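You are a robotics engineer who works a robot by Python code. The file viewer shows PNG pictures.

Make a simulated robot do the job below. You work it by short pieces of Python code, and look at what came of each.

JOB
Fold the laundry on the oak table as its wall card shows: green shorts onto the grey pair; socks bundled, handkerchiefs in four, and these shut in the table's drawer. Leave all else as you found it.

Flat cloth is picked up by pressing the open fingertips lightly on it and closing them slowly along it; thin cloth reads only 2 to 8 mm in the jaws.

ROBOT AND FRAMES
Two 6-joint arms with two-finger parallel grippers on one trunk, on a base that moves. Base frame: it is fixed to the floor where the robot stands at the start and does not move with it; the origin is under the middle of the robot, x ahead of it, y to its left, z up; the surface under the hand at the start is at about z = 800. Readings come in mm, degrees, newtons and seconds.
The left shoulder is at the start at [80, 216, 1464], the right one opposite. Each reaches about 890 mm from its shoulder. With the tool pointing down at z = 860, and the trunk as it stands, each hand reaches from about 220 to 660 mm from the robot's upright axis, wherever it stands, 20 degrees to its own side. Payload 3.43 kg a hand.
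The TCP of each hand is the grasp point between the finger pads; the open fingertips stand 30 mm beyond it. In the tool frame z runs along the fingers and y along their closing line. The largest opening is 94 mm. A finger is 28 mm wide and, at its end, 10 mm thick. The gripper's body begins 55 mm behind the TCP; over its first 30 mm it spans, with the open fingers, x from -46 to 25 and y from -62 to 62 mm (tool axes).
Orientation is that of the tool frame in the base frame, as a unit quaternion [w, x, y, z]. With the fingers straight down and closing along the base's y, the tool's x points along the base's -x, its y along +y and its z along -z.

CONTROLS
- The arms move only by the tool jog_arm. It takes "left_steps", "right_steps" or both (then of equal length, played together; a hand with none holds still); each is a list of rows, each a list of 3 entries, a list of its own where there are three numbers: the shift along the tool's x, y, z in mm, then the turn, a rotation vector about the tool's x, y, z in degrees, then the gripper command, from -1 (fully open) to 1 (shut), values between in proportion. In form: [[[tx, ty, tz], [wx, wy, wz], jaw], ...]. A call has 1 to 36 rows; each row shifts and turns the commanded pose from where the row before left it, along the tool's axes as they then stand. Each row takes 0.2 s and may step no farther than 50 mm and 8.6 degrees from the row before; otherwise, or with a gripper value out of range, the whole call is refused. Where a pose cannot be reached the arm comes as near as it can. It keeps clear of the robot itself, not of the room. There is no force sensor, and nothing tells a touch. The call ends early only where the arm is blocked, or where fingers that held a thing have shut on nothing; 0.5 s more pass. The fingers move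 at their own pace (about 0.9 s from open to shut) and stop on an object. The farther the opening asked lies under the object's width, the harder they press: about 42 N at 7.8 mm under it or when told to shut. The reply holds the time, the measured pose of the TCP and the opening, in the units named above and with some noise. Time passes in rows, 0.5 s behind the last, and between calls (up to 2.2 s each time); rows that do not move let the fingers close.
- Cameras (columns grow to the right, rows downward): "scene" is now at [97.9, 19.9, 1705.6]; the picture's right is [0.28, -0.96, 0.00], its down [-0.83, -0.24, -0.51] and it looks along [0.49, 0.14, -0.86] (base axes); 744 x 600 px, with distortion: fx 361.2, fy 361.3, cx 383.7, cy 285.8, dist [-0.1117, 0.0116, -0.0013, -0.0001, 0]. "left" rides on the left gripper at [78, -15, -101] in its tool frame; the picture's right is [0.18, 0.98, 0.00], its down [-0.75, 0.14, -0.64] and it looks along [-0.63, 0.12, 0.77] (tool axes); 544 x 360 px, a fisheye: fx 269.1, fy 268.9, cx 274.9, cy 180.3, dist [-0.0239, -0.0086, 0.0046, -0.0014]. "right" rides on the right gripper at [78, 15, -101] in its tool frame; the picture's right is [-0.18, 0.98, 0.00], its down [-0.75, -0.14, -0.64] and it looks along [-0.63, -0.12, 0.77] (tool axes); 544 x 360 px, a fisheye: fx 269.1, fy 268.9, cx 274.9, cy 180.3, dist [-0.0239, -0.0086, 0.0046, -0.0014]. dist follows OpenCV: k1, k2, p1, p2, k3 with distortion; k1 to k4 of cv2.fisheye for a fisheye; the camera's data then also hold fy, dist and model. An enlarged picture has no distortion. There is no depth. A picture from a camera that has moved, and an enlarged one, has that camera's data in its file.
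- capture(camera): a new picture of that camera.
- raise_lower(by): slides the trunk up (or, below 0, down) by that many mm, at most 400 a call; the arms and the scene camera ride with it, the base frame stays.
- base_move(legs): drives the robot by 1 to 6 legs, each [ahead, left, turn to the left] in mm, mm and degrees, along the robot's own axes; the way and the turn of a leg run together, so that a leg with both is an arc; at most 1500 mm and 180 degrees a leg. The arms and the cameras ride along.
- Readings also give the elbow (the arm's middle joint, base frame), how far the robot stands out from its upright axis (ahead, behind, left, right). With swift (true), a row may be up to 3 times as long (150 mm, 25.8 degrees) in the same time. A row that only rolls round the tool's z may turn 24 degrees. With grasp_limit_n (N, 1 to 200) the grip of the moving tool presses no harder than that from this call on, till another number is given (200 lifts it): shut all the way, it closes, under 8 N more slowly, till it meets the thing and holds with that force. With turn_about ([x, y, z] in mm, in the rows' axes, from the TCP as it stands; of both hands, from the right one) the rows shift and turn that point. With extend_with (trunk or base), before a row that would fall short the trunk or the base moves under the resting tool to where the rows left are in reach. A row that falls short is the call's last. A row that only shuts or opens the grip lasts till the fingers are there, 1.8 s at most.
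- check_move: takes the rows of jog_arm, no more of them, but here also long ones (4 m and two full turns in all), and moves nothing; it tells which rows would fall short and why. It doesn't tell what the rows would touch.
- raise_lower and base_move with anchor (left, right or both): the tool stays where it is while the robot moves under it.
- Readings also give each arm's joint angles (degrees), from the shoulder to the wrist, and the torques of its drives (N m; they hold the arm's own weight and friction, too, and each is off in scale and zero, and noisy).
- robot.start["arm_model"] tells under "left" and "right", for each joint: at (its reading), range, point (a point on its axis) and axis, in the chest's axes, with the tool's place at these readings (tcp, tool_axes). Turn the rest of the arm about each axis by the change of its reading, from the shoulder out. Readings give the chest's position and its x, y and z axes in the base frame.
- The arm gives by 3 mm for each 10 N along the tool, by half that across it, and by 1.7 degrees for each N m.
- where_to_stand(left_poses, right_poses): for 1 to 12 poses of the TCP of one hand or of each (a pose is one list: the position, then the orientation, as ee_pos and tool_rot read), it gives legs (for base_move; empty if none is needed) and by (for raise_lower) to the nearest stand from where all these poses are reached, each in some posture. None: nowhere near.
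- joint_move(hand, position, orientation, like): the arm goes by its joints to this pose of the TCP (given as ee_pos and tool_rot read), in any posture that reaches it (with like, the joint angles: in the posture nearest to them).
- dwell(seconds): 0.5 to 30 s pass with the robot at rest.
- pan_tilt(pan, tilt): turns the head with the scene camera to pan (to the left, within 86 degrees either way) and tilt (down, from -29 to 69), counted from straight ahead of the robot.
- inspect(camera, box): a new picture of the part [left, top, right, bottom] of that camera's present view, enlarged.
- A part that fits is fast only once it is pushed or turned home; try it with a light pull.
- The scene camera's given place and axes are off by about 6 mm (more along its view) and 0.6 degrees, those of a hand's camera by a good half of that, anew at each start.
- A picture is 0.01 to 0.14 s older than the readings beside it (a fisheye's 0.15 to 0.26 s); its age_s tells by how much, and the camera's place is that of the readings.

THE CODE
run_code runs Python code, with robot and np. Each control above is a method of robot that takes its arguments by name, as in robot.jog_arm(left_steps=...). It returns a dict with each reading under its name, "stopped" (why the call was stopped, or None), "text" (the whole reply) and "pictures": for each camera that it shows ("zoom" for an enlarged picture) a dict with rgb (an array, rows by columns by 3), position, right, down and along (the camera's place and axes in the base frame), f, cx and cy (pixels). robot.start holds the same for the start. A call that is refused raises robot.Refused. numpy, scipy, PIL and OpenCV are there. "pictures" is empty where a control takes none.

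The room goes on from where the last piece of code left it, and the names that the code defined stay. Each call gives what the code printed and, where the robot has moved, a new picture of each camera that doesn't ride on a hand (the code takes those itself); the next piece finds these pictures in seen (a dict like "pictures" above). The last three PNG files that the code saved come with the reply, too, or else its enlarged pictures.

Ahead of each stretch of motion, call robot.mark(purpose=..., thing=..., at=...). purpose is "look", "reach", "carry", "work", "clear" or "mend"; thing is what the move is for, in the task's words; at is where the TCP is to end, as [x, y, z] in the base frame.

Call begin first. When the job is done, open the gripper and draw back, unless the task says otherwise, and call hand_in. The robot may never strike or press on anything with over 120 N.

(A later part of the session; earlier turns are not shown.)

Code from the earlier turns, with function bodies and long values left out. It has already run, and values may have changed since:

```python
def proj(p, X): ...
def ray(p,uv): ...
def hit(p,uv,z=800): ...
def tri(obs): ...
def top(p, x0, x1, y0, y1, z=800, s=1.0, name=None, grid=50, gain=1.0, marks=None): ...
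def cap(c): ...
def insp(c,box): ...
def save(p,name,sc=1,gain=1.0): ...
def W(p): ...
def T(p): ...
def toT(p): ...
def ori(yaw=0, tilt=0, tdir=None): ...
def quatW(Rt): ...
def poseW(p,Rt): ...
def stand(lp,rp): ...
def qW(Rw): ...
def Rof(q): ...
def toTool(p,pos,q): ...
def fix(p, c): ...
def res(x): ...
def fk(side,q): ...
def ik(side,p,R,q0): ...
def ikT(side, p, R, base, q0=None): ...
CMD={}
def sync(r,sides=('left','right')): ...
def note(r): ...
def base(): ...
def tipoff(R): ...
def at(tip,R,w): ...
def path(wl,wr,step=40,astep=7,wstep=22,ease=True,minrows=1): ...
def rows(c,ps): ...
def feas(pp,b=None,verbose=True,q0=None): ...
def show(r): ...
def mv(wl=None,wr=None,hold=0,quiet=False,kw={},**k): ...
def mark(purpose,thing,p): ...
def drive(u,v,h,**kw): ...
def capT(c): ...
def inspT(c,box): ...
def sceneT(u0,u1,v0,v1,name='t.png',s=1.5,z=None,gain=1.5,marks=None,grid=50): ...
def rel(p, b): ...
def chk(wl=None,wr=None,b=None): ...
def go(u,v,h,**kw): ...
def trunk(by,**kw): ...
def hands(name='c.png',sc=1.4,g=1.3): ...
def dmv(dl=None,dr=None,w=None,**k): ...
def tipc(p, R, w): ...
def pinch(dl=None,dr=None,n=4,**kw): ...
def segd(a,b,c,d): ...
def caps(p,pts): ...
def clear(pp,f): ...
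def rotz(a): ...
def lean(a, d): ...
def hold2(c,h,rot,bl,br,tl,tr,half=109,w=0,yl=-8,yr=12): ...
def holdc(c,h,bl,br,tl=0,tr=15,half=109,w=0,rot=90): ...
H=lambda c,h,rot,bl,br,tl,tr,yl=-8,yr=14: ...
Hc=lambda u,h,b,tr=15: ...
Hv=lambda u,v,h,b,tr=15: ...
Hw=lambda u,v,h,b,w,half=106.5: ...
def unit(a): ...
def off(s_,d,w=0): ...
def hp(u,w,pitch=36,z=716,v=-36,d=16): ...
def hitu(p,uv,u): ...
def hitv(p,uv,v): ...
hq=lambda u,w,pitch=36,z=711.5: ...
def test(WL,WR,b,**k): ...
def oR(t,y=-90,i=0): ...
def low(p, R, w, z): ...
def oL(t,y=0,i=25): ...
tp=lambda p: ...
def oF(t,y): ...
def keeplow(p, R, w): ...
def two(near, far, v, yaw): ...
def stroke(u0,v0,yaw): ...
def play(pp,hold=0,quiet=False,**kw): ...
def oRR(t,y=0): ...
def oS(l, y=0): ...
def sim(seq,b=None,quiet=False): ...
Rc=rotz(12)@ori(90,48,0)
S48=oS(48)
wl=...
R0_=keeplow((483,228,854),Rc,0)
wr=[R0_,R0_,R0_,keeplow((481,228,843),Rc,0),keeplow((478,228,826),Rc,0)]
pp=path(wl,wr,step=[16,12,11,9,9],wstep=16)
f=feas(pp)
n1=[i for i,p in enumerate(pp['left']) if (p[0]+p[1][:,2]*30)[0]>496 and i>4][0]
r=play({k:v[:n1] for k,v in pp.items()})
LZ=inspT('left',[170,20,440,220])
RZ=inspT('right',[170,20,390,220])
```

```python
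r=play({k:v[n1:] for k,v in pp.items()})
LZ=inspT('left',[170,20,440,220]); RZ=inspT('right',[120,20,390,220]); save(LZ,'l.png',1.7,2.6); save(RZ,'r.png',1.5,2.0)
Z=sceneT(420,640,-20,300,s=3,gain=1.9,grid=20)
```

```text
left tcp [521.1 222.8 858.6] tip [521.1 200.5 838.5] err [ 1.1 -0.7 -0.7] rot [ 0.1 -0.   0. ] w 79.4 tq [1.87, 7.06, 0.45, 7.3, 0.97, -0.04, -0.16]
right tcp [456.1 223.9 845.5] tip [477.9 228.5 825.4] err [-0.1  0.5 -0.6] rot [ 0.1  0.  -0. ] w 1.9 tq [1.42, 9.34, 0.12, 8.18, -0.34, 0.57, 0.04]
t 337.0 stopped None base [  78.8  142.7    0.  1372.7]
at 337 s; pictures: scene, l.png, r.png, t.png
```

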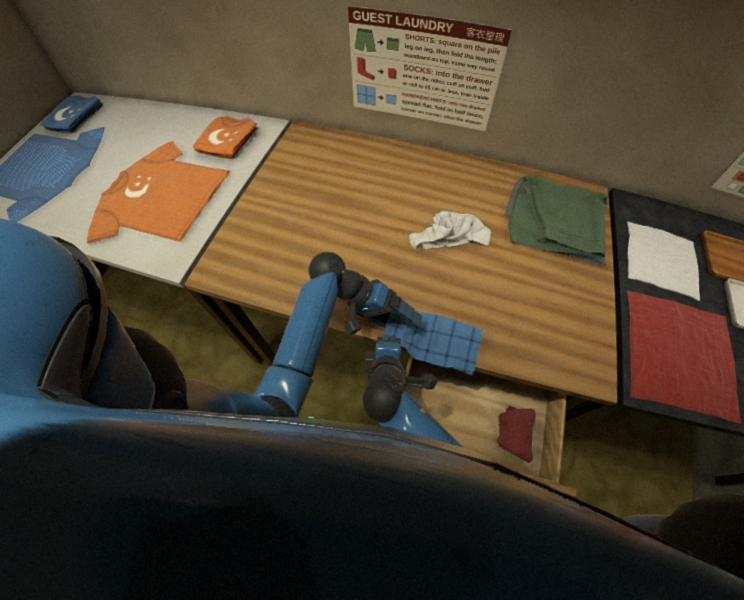

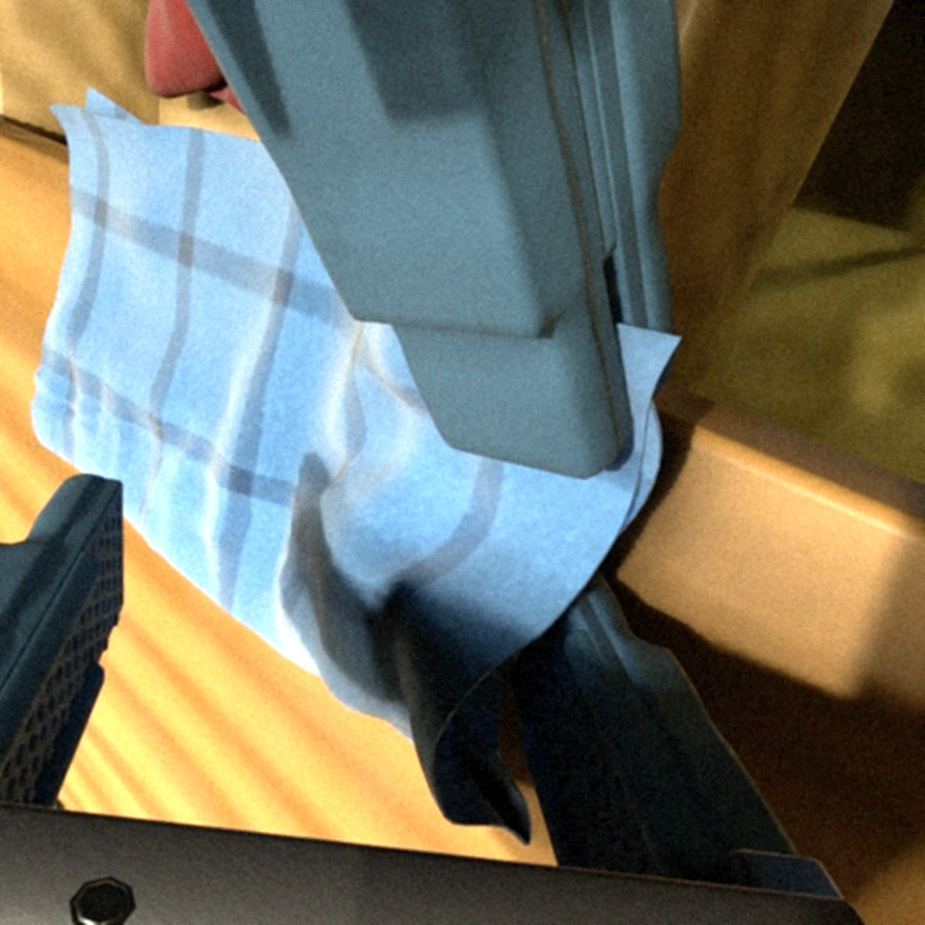

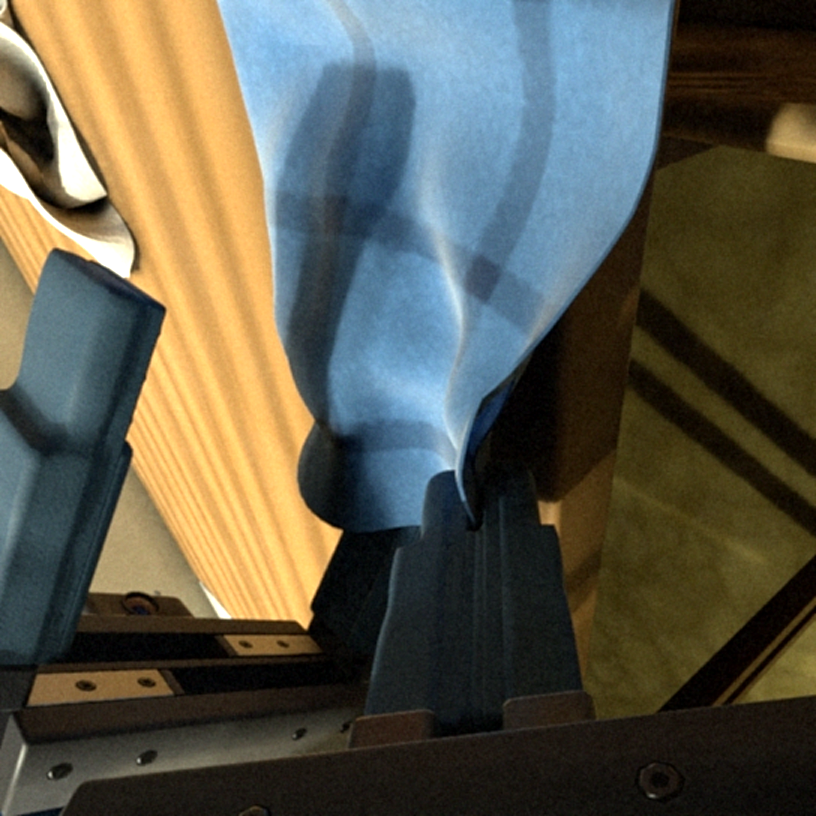

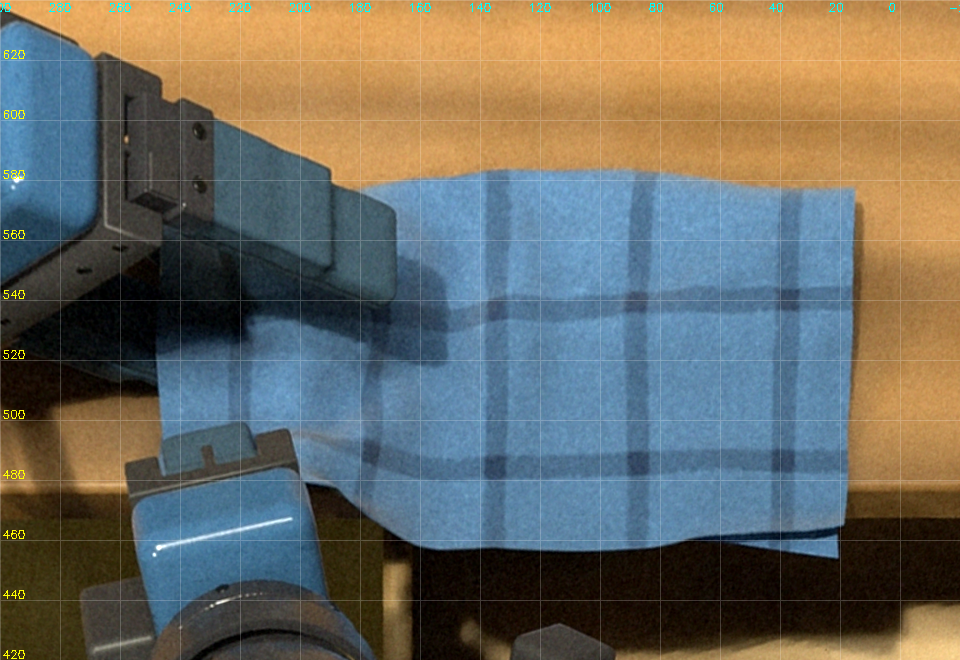

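```python
P=(517,224,810)
r=mv([keeplow((517,224,810),S48,50),keeplow(P,S48,20),keeplow(P,S48,0)],[keeplow((477,228,820),Rc,0)]*3,step=14,wstep=14,hold=1)
if r['left_gripper_width']>1:
    mark('clear',"blue handkerchief, near left corner",(440,-160,870))
    wr=[keeplow((477,228,820),Rc,18),keeplow((446,221,816),rotz(18)@ori(90,46,0),20),tipc((440,150,828),oRR(42,16),24),tipc((440,40,835),oRR(38,5),30),tipc((440,-160,845),oRR(28,-20),30)]
    r=mv(None,wr,step=[6,14,30,40,42],wstep=10)
LZ=inspT('left',[120,0,440,220]); save(LZ,'l.png',1.7,1.8)
Z=sceneT(420,640,-20,300,s=3,gain=1.9,grid=20)
```

```text
left tcp [517.8 245.3 829.9] tip [517.8 223.  809.8] err [ 0.8 -1.  -0.2] rot [-0.2  0.1 -0.1] w 5.4 tq [1.93, 7.28, 0.51, 6.4, 0.59, -0.13, -0.13]
right tcp [454.7 224.3 839.8] tip [476.5 228.9 819.7] err [-0.5  0.9 -0.3] rot [ 0.1  0.  -0. ] w 1.9 tq [1.19, 8.49, 0.55, 7.8, -0.3, 0.64, 0.07]
t 338.7 stopped None base [  78.5  142.5    0.  1372.8]
left tcp [517.6 245.  829.9] tip [517.6 222.7 809.8] err [ 0.6 -1.3 -0.2] rot [-0.2  0.1 -0.1] w 5.4 tq [2.26, 7.46, 0.53, 6.14, 0.45, 0.01, -0.17]
right tcp [ 426.6 -154.5  871.5] tip [ 439.8 -159.3  845. ] err [-0.2  0.7  0. ] rot [-0.1 -0.1 -0.1] w 28.6 tq [0.85, 2.67, 0.21, 7.74, 0.21, 0.58, 0.06]
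t 343.4 stopped None base [  78.6  142.2    0.  1372.7]
at 346 s; pictures: scene, l.png, t.png
```

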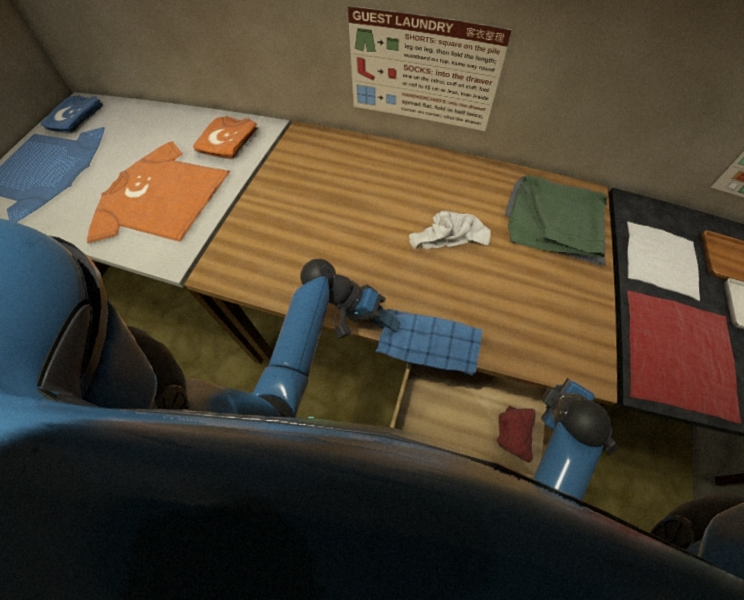

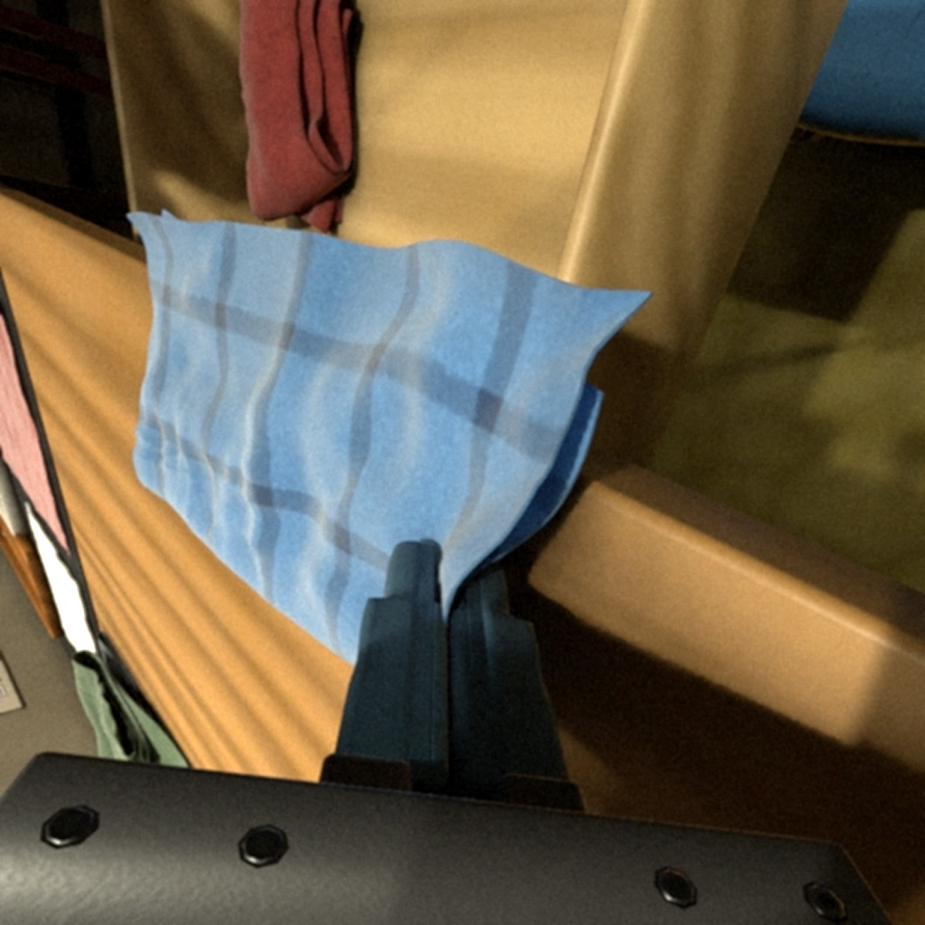

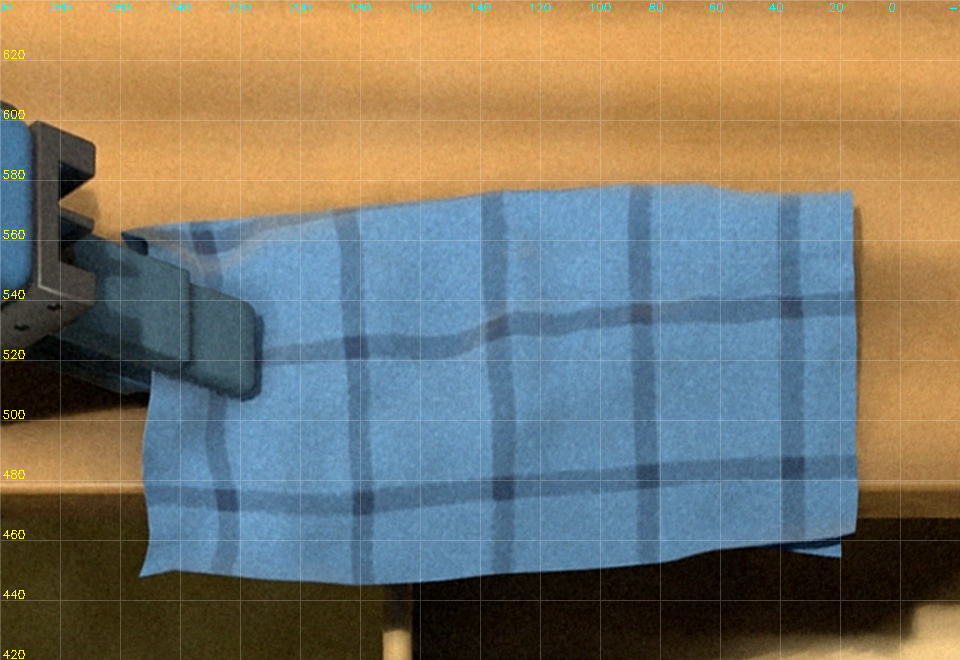

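```python
mark('work',"blue handkerchief: second fold",(524,35,842))
prof=[(518,207,836,40),(519,180,865,24),(521,134,883,2),(522.5,93,868,-16),(523.5,64,842,-25),(524,54,828,-28)]
wl=[tipc((u,v,z),oS(l),0) for u,v,z,l in prof]
pp=path(wl,None,step=18); pp2={'left':pp['left'],'right':[CMD['right']]*len(pp['left'])}; f=feas(pp2); clear(pp2,f)
r=play(pp)
LZ=inspT('left',[130,0,470,240]); save(LZ,'l.png',1.7,1.8)
RZ=inspT('right',[130,100,470,340]); save(RZ,'r.png',1.4,1.8)
Z=sceneT(420,640,-60,200,s=3.5,gain=1.9,grid=20)
```

```text
left 16 err 0.0 bad [] qmin [ -49.    0.   50.  -19. -114.   -3.] qmax [  5.  35. 106.  46. -94.  47.] dq 9.5 elbz 1011 camz 908
right 16 err 0.0 bad [] qmin [ 15. -28. 127.  -2. -72. -85.] qmax [ 15. -28. 127.  -2. -72. -85.] dq 0.0 elbz 1034 camz 961
clearance [307, 306, 305, 301, 282, 261, 239, 216, 192, 169, 148, 129, 113, 96, 77, 66] (1, 3)
left tcp [524.5  39.1 852.8] tip [524.5  53.2 826.3] err [ 0.5 -0.8 -1.7] rot [-0.   0.1 -0.3] w 5.4 tq [2.12, 16.09, 0.64, 6.85, -0.24, -0.54, -0.16]
right tcp [ 427.  -154.2  871.1] tip [ 440.2 -159.   844.6] err [ 0.2  1.  -0.4] rot [-0.1 -0.1 -0.1] w 28.6 tq [1.44, 2.31, -0.1, 8.06, 0.31, 0.67, 0.01]
t 349.6 stopped None base [  78.9  142.5    0.  1372.7]
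at 353 s; pictures: scene, l.png, r.png, t.png
```

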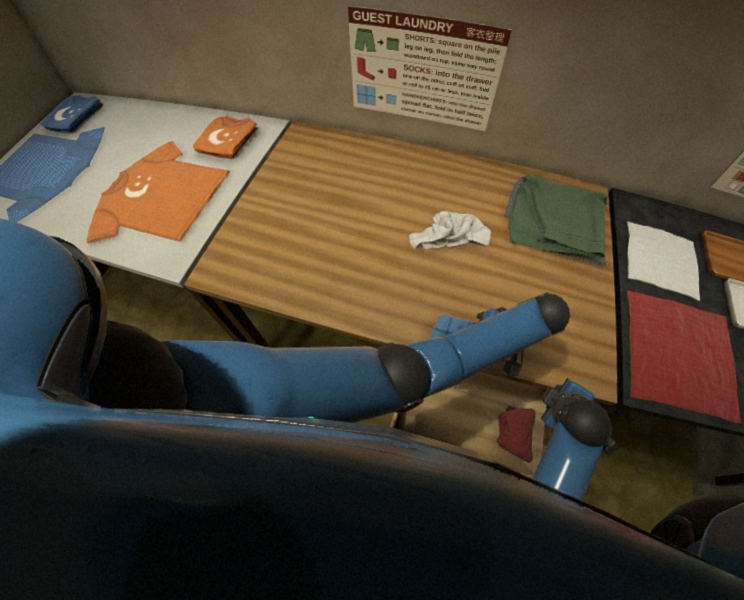

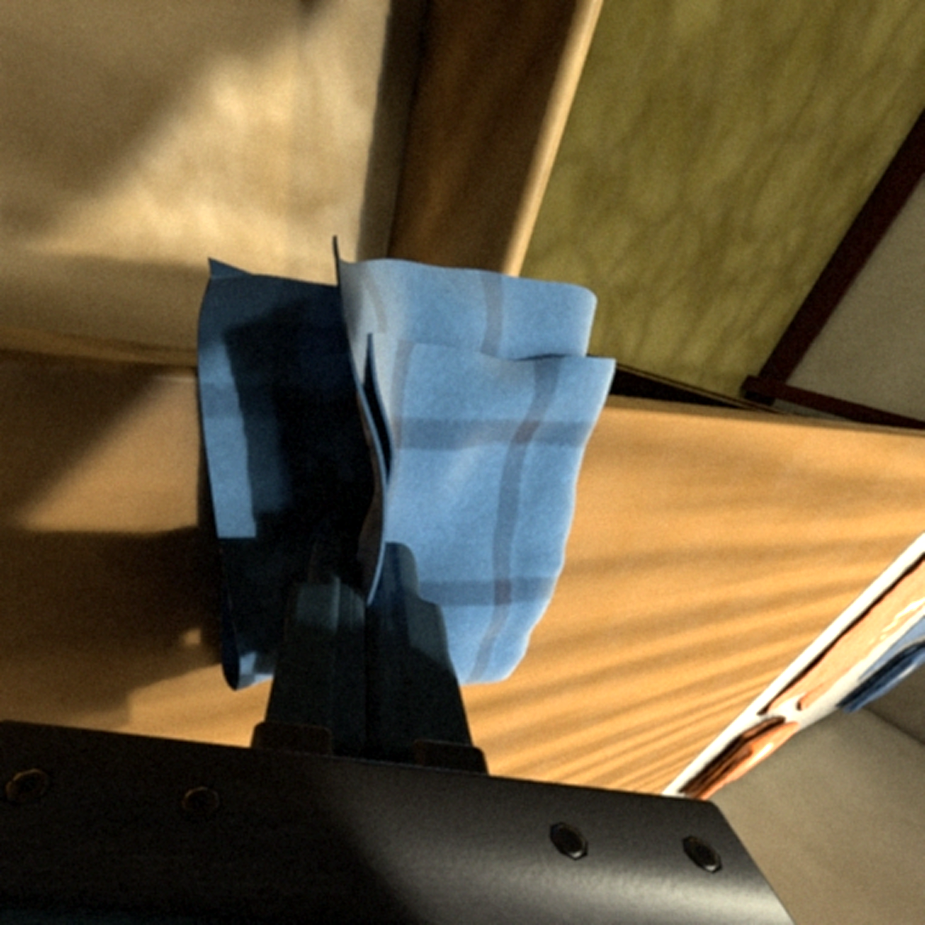

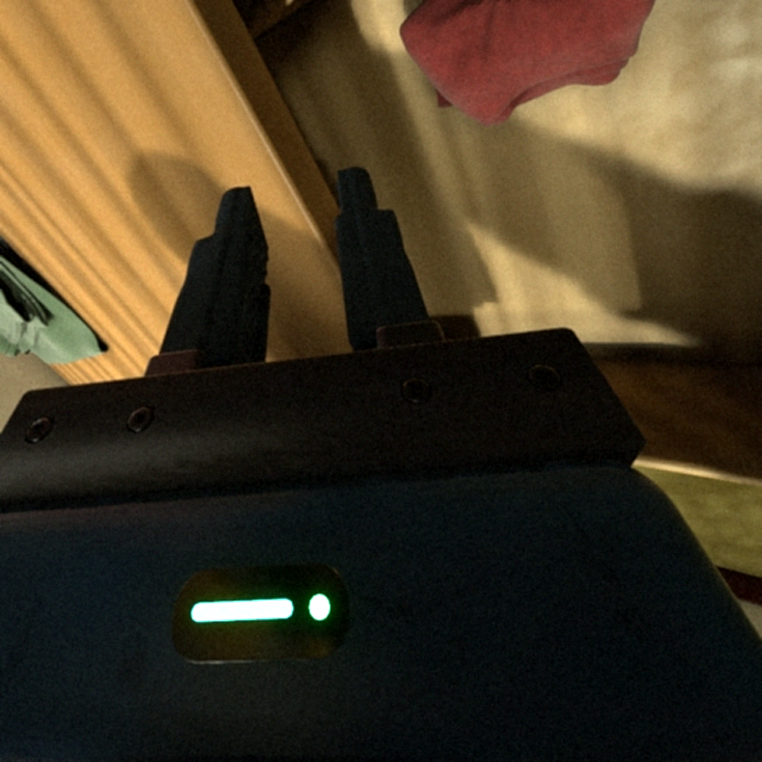

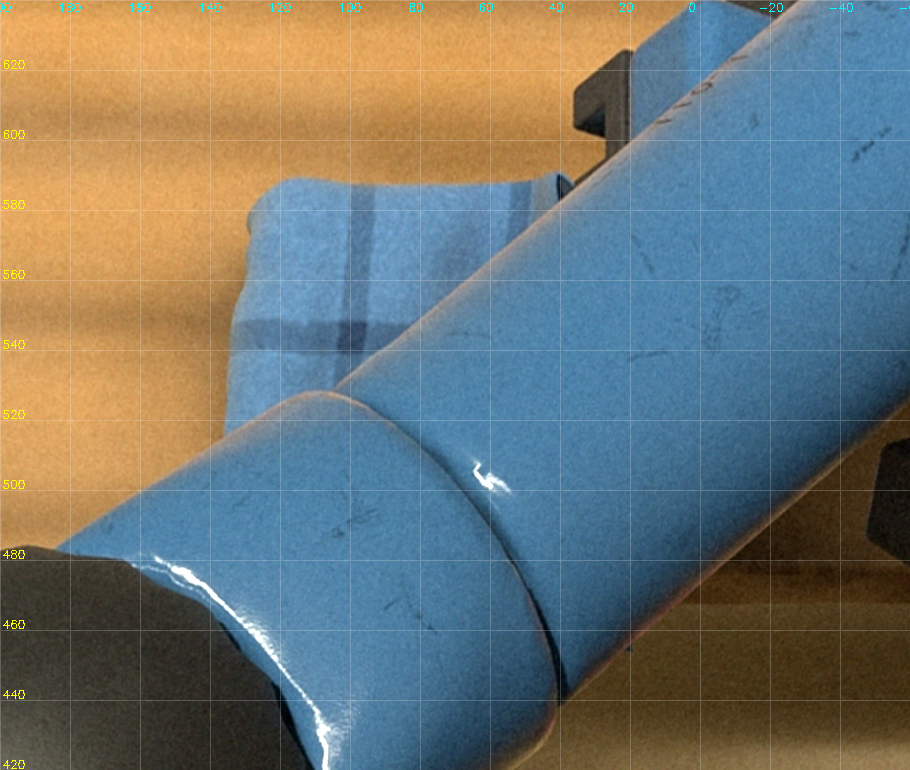

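```python
print(LZ['position'])
for n,px,zs in (('baseR',(210,258),(800,)),('flapR',(208,277),(810,)),('R edge mid',(215,530),(808,)),('R far',(235,688),(803,)),('inner corner',(336,237),(835,850)),('inner edge',(450,265),(815,825)),('inner spine',(595,295),(805,815)),('top corner',(371,333),(835,850)),('top edge',(480,352),(820,830)),('top spine',(614,360),(805,815))):
    print(n,[np.round(hit(LZ,np.array([px])/1.7,z)[0],0).tolist() for z in zs])
```

```text
[450.65379948 -17.26786905 931.57717588]
baseR [[456.0, 17.0, 800.0]]
flapR [[459.0, 14.0, 810.0]]
R edge mid [[515.0, 15.0, 808.0]]
R far [[584.0, 23.0, 803.0]]
inner corner [[449.0, 29.0, 835.0], [449.0, 22.0, 850.0]]
inner edge [[448.0, 68.0, 815.0], [448.0, 61.0, 825.0]]
inner spine [[446.0, 131.0, 805.0], [447.0, 119.0, 815.0]]
top corner [[461.0, 38.0, 835.0], [460.0, 30.0, 850.0]]
top edge [[463.0, 80.0, 820.0], [462.0, 71.0, 830.0]]
top spine [[461.0, 153.0, 805.0], [461.0, 139.0, 815.0]]
at 353 s; pictures: none, as the robot has not moved
```

```python
S=oS(-34)
wl=[tipc((525,45,816),S,0),tipc((525,44,813),S,0)]
r=mv(wl,None,step=8,quiet=True)
mark('clear',"blue handkerchief: let go of the second fold",(540,60,900))
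wl=[keeplow((525,44,813),S,26),keeplow((525,24,813),oS(-30),30),keeplow((525,6,815),oS(-24),34),keeplow((528,6,850),oS(-12),40)]
pp=path(wl,None,step=[6,12,12,18],wstep=11); pp2={'left':pp['left'],'right':[CMD['right']]*len(pp['left'])}; f=feas(pp2); clear(pp2,f)
r=play(pp)
LZ=inspT('left',[200,0,520,260]); save(LZ,'l.png',1.7,1.8)
```

```text
left 8 err 0.0 bad [] qmin [ -50.   30.   28.  -22. -107.   44.] qmax [-46.  45.  68.  -9. -99.  52.] dq 12.0 elbz 1076 camz 924
right 8 err 0.0 bad [] qmin [ 15. -28. 127.  -2. -72. -85.] qmax [ 15. -28. 127.  -2. -72. -85.] dq 0.0 elbz 1034 camz 961
clearance [40, 44, 46, 47, 52, 60, 72, 83] (1, 3)
left tcp [528.3  18.9 882.2] tip [528.3  25.1 852.9] err [ 0.3 -0.5 -1.3] rot [ 0.   0.1 -0.1] w 40.0 tq [1.71, 15.55, 0.93, 6.91, -0.18, -0.23, -0.08]
right tcp [ 426.9 -154.1  871.1] tip [ 440.1 -158.9  844.6] err [ 0.1  1.1 -0.4] rot [-0.1 -0.1 -0.1] w 28.6 tq [0.73, 1.72, 0.12, 8.1, 0.25, 0.73, 0.04]
t 358.0 stopped None base [  78.8  142.6    0.  1372.7]
at 358 s; pictures: scene, l.png
```

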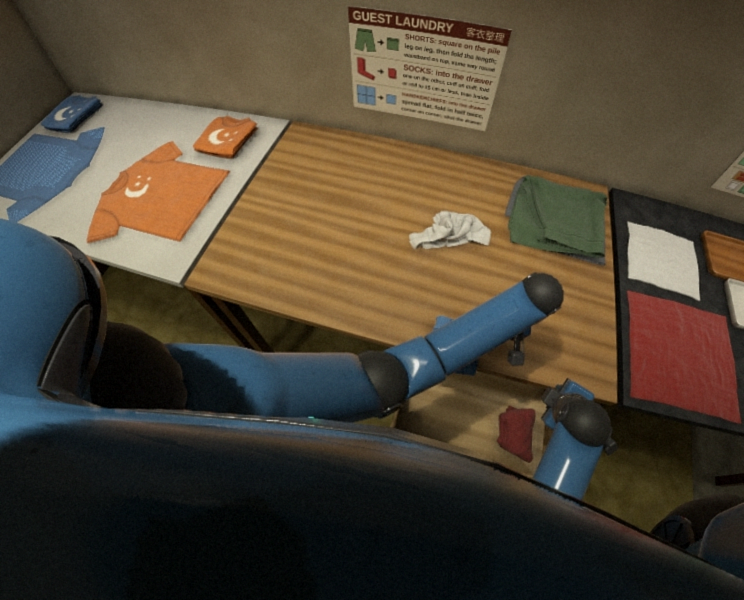

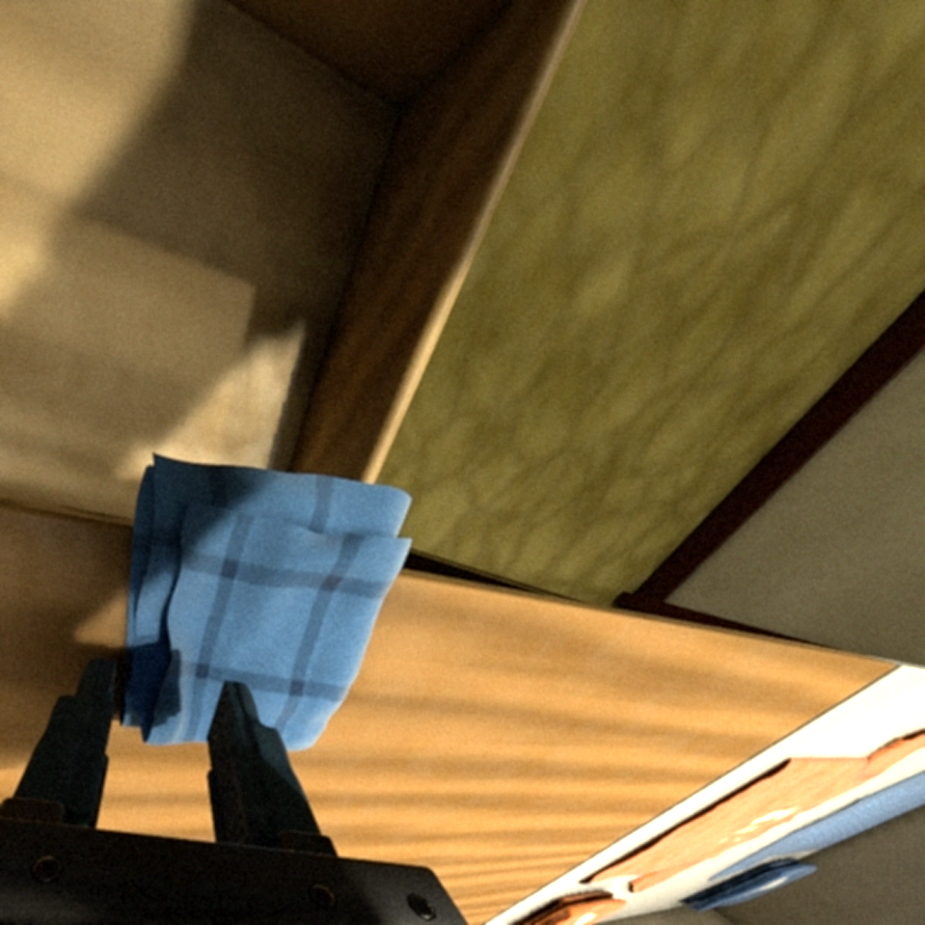

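```python
Rp=ori(-90,0)
mark('work',"blue handkerchief: press the crease",(524,121,836))
wl=[tipc((527,80,858),lean(5,0)@ori(-50,0),48),tipc((525,120,842),lean(1,0)@ori(-88,0),50),tipc((524,121,804),Rp,50)]
r=mv(wl,None,step=[26,22,13],astep=8)
mark('reach',"blue handkerchief, near edge",(462,72,830))
Rc=rotz(6)@ori(90,52,0)
wl=[tipc((524,122,835),lean(2,0)@Rp,50),tipc((545,220,880),lean(12,0)@ori(-80,0),45),tipc((570,340,890),lean(18,0)@ori(-60,0),40)]
wr=[CMD['right'],tipc((436,-60,825),oRR(40,-6),36),keeplow((432,66,780),rotz(8)@ori(90,50,0),44)]
pp=path(wl,wr,step=[16,36,36]); f=feas(pp); clear(pp,f)
r=play(pp)
RZ=inspT('right',[130,20,390,240]); save(RZ,'r.png',1.6,1.9)
Z=sceneT(420,640,-40,200,s=3.6,z=808,gain=1.9,grid=20)
```

```text
left tcp [524.5 119.7 834.1] tip [524.5 119.7 804.1] err [ 0.5 -1.3  0.1] rot [ 0.1 -0.2 -0.1] w 50.0 tq [2.21, 9.52, 0.47, 6.35, -0.07, -0.13, -0.2]
right tcp [ 426.7 -154.3  871.1] tip [ 440.  -159.1  844.6] err [-0.   0.9 -0.4] rot [-0.1 -0.1 -0.1] w 28.6 tq [1.12, 2.29, 0.18, 8.21, 0.29, 0.7, 0.02]
t 361.6 stopped None base [  78.6  142.3    0.  1372.7]
left 10 err 0.0 bad [] qmin [ -33.   -0.   88.   -4. -104.  -59.] qmax [ -3.  13. 115.  -0. -97. -56.] dq 6.4 elbz 1010 camz 943
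right 10 err 0.0 bad [] qmin [-47. -36. 110. -42. -72. -87.] qmax [ 15. -28. 127.  -1. -46. -30.] dq 12.6 elbz 1034 camz 881
clearance [194, 193, 193, 196, 198, 200, 202, 205, 209, 211] (3, 2)
left tcp [561.1 339.8 918.4] tip [563.7 352.  887.7] err [ 0.4 -0.2 -0.1] rot [-0.   0.2  0.2] w 38.9 tq [1.22, 7.82, 0.98, 6.86, -0.03, 0.26, -0.07]
right tcp [423.1  66.  816. ] tip [445.8  69.2 796.7] err [-0.2  1.3 -0.1] rot [-0.2 -0.1  0. ] w 43.5 tq [1.7, 1.1, -0.02, 8.29, -0.16, 0.67, -0.02]
t 364.3 stopped None base [  78.4  142.3    0.  1372.7]
at 364 s; pictures: scene, r.png, t.png
```

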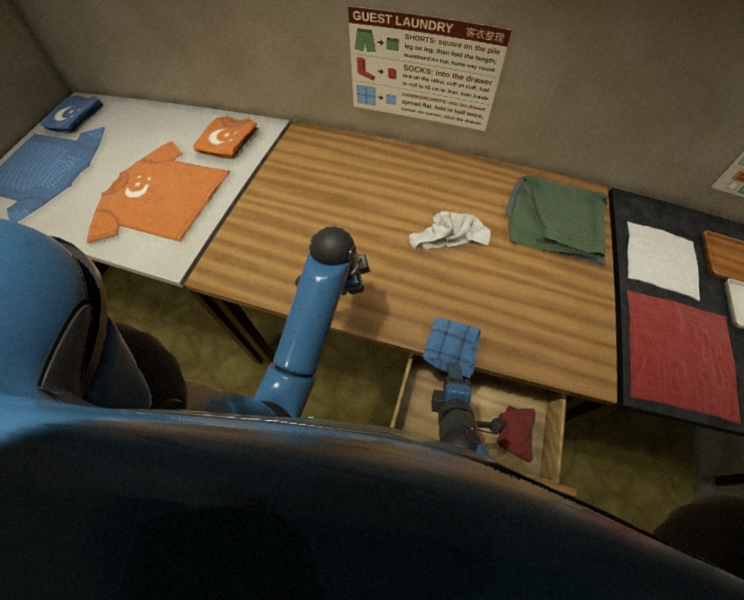

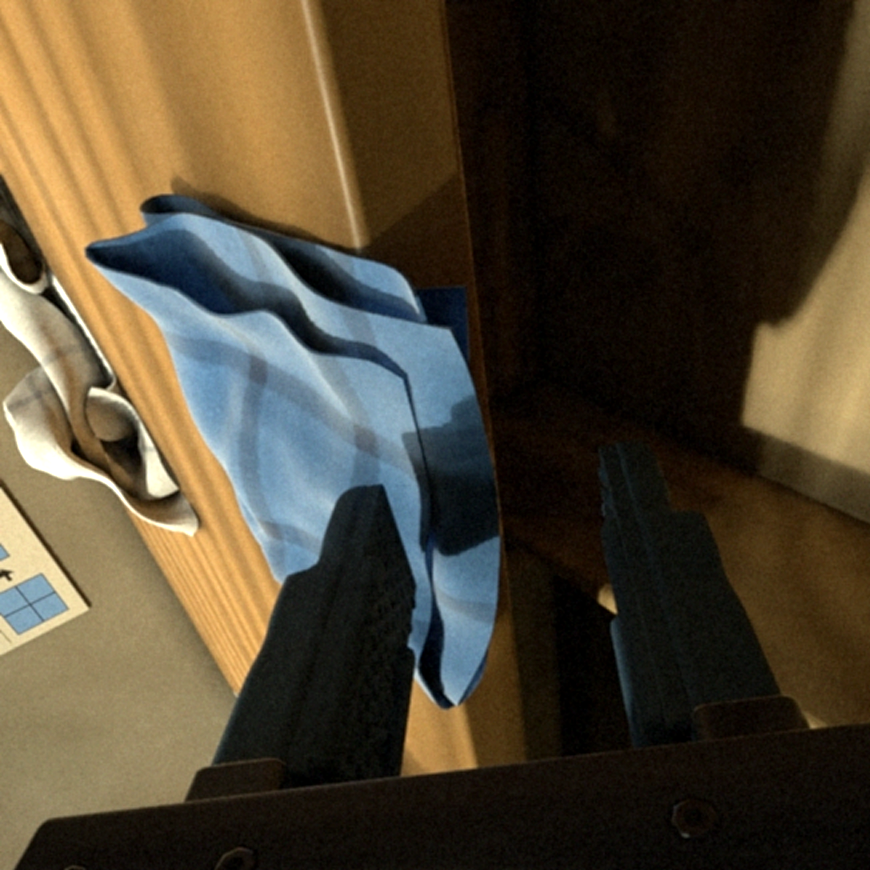

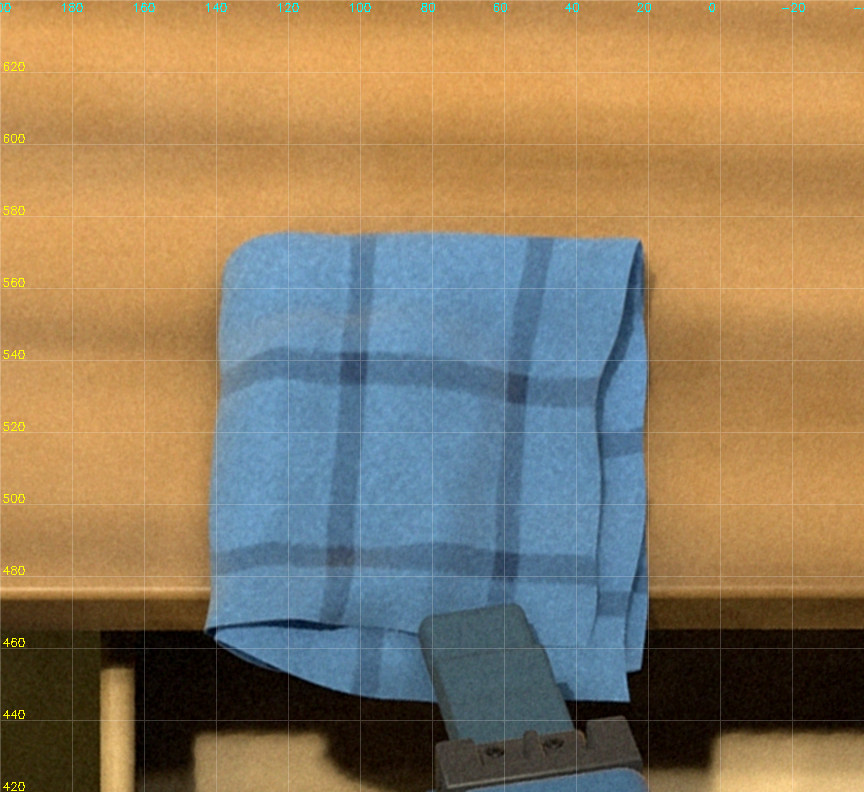

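```python
print([np.round(hitv(RZ,np.array([px])/1.6,v_)[0]).tolist() for px,v_ in (((500,560),75),((430,540),75),((468,289),18),((448,328),25),((405,373),33))])
Rc=rotz(4)@ori(90,52,0)
wr=[keeplow((434,72,781),Rc,66),keeplow((462,79,783),Rc,66),keeplow((472.5,80,793),Rc,58),keeplow((473,80,804),Rc,44),keeplow((476,80,810),Rc,34),keeplow((485,80,811),Rc,22),keeplow((485,80,811),Rc,0)]
r=mv(None,wr,step=[10,14,9,8,6,6,6],wstep=12,hold=1)
RZ=inspT('right',[130,20,390,240]); save(RZ,'r.png',1.6,1.9)
Z=sceneT(420,640,-40,200,s=3.2,z=808,gain=1.9,grid=20)
```

```text
[[441.0, 75.0, 803.0], [458.0, 75.0, 809.0], [442.0, 18.0, 802.0], [447.0, 25.0, 804.0], [454.0, 33.0, 810.0]]
left tcp [561.6 339.7 917.9] tip [564.2 351.9 887.2] err [ 0.9 -0.3 -0.6] rot [-0.   0.2  0.1] w 38.9 tq [1.68, 7.5, 0.83, 7.11, 0.06, 0.28, -0.16]
right tcp [462.1  79.4 829.2] tip [485.7  81.  810.7] err [ 0.7  1.  -0.3] rot [ 0.1 -0.2 -0.1] w 3.0 tq [0.92, 2.24, 0.25, 7.49, -0.18, 0.61, 0.1]
t 367.0 stopped None base [  78.9  142.7    0.  1372.7]
at 367 s; pictures: scene, r.png, t.png
```

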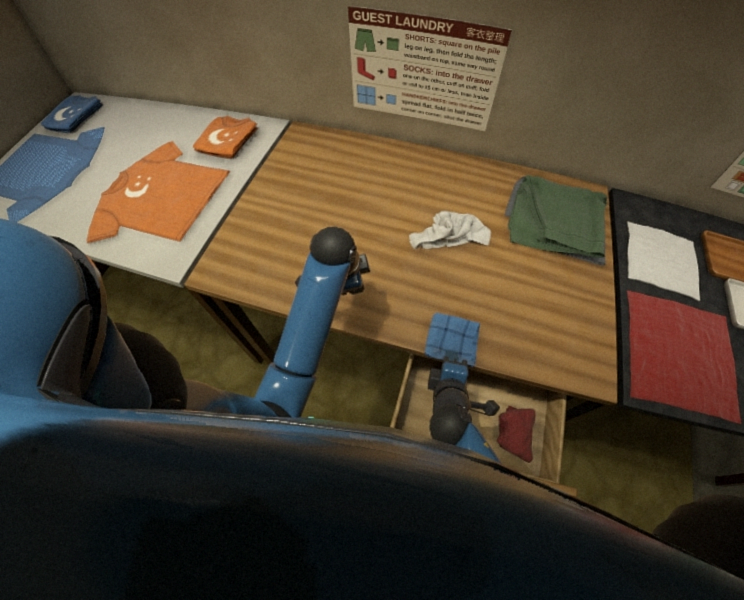

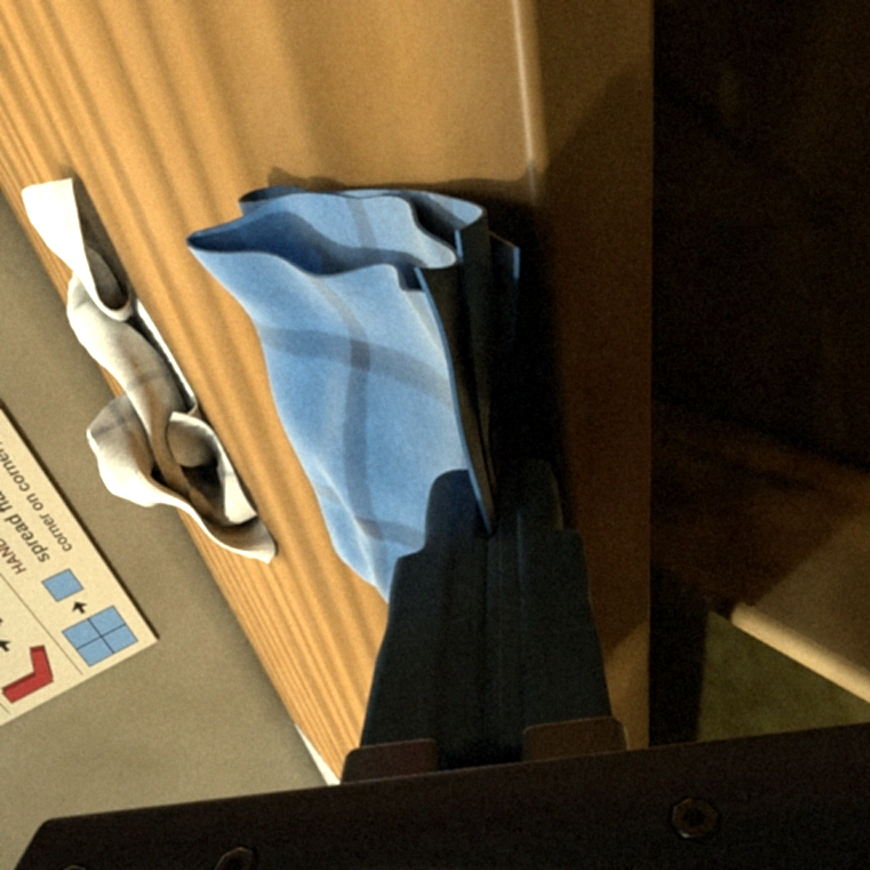

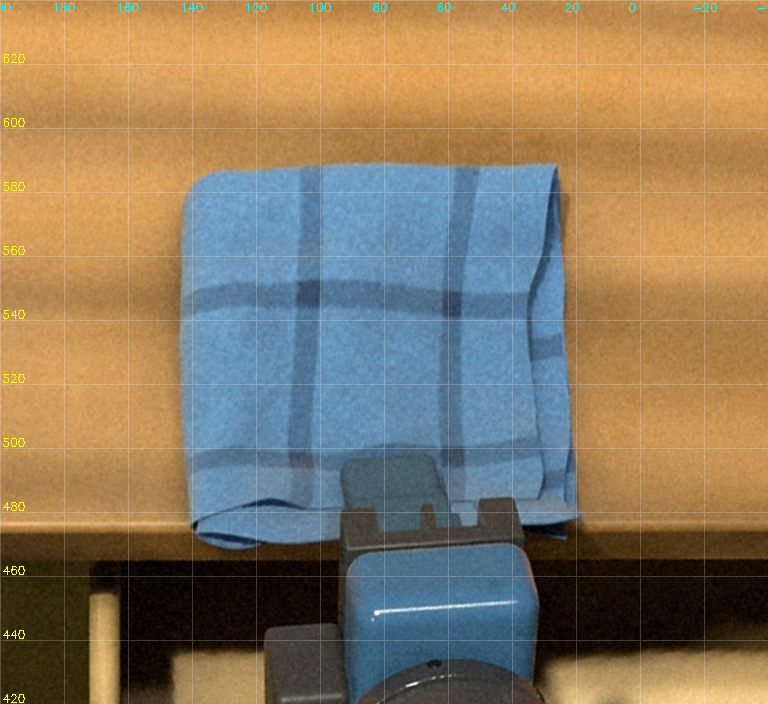

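```python
def oC(t,az): return rotz(az)@ori(90,t,0)
wr=[tipc((470,76,850),oC(48,-3),0),tipc((425,40,880),oC(40,-25),0),tipc((400,-30,845),oC(34,-55),0),tipc((393,-80,780),oC(30,-80),0),tipc((393,-82,742),oC(30,-90),0)]
wr2=[tipc((393,-55,715),oC(33,-90),0),tipc((393,-22,678),oC(37,-90),0),tipc((393,6,645),oC(40,-90),0)]
pp,f=sim([(None,wr,dict(step=26)),(None,wr2,dict(step=16))])
print(np.round(f['right'][0][::3]))
```

```text
left 26 err 0.0 bad [] qmin [ -3.  -0. 115.  -1. -97. -57.] qmax [ -3.  -0. 115.  -1. -97. -57.] dq 0.0 elbz 1010 camz 1003
right 26 err 0.0 bad [] qmin [ -54.  -24.   54.  -42. -102.  -31.] qmax [-25.   6. 125. -27. -54.  52.] dq 9.7 elbz 1009 camz 745
clearance [176, 171, 157, 150, 148, 147, 149, 154, 161, 169, 180, 196, 211, 221, 216, 215, 209, 198, 188, 180, 173, 168, 164, 162, 161, 161] (1, 1)
every row is in reach [ 0  1  2  3  4  5  6  7  8  9 10 11 12 13 14 15 16 17 18 19 20 21 22 23
 24 25]
[[ -46.  -24.  111.  -42.  -54.  -31.]
 [ -53.  -22.  122.  -40.  -82.  -23.]
 [ -52.  -21.  125.  -39.  -98.  -11.]
 [ -43.  -21.  121.  -35. -102.   -0.]
 [ -30.  -20.  113.  -31. -100.   10.]
 [ -25.  -14.   99.  -27.  -97.   24.]
 [ -32.  -11.   90.  -28.  -97.   33.]
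 [ -38.   -4.   76.  -28.  -95.   42.]
 [ -44.    4.   58.  -27.  -91.   50.]]
at 367 s; pictures: scene
```

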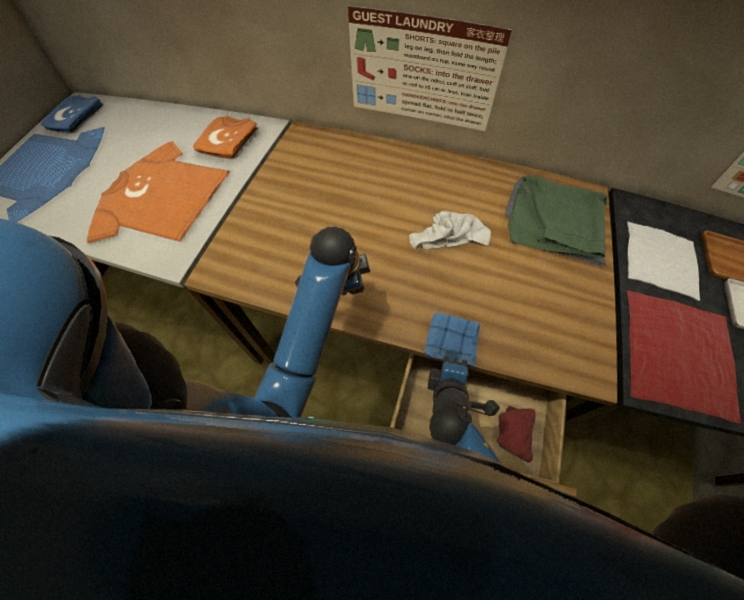

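```python
mark('carry',"blue handkerchief into the drawer",(393,25,665))
pp=path(None,wr,step=26); print(len(pp['right']))
r=play({'right':pp['right'][:5]})
RZ=inspT('right',[130,0,390,240]); save(RZ,'r.png',1.6,1.9)
S=inspT('scene',[400,290,520,410]); save(S,'s.png',1.1,1.9)
```

```text
16
left tcp [561.5 339.8 917.9] tip [564.1 351.9 887.2] err [ 0.8 -0.2 -0.6] rot [-0.   0.2  0.1] w 38.9 tq [1.53, 7.64, 0.59, 7.03, 0.08, 0.26, -0.17]
right tcp [413.1  56.7 901.1] tip [431.3  48.6 878.6] err [-0.1  1.1 -0.1] rot [-0.3  0.  -0.1] w 3.0 tq [1.83, 3.53, 0.45, 7.48, -0.4, 0.5, 0.1]
t 368.5 stopped None base [  78.8  142.7    0.  1372.7]
at 369 s; pictures: scene, r.png, s.png
```

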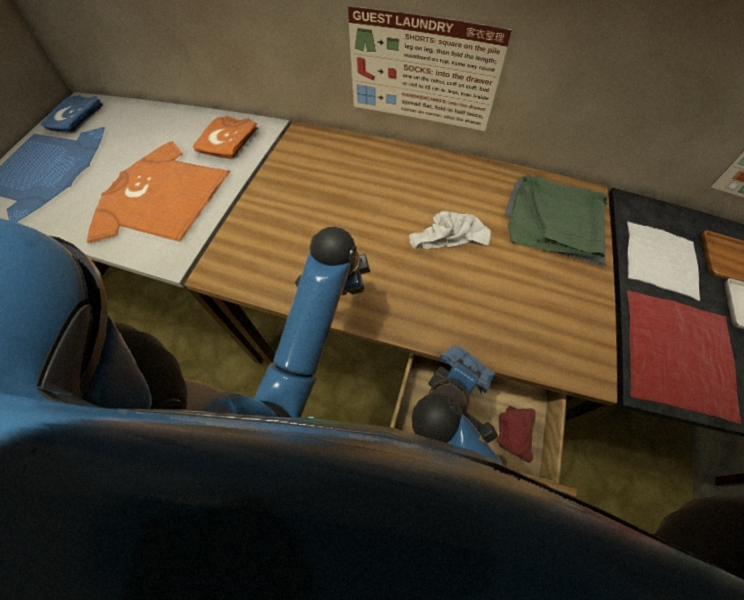

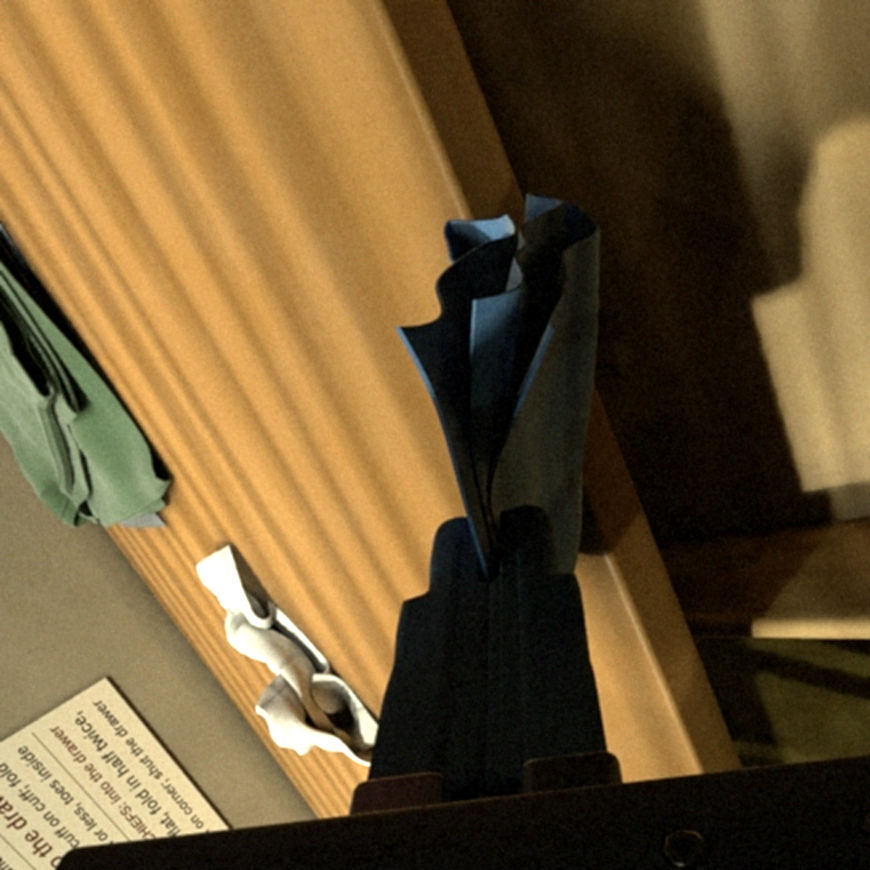

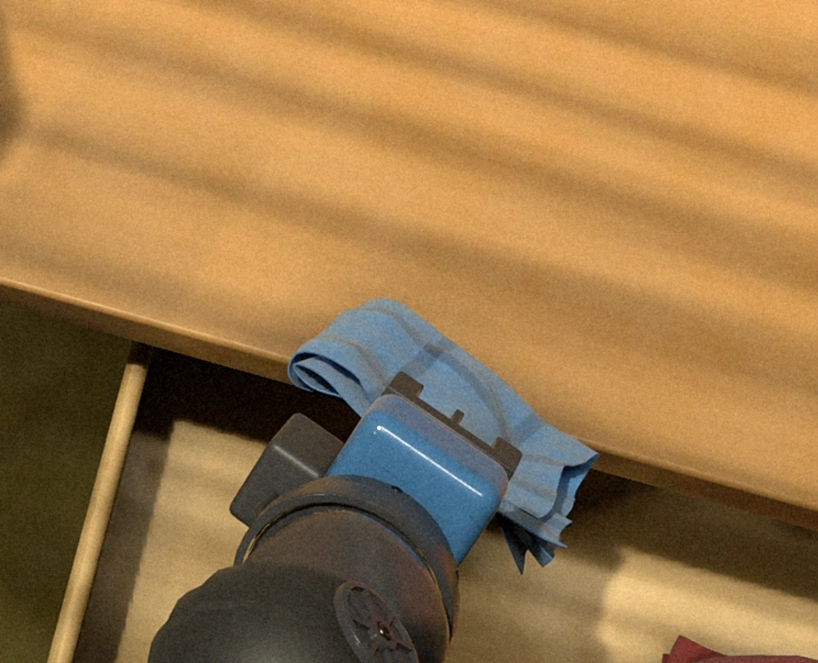

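```python
r=play({'right':pp['right'][5:]})
RZ=inspT('right',[100,0,400,260]); save(RZ,'r.png',1.6,1.9)
S=inspT('scene',[430,340,570,470]); save(S,'s.png',1.1,2.1)
```

```text
left tcp [561.5 339.7 918. ] tip [564.1 351.8 887.3] err [ 0.8 -0.3 -0.5] rot [-0.   0.2  0.1] w 38.9 tq [1.84, 7.41, 0.49, 7.12, 0.05, 0.31, -0.14]
right tcp [393.5 -66.  767.6] tip [393.5 -81.  741.6] err [ 0.5  1.  -0.4] rot [-0.1  0.2  0.2] w 2.7 tq [0.68, 5.2, 0.16, 7.32, -0.16, -0.09, 0.02]
t 371.6 stopped None base [  78.6  142.6    0.  1372.7]
at 372 s; pictures: scene, r.png, s.png
```

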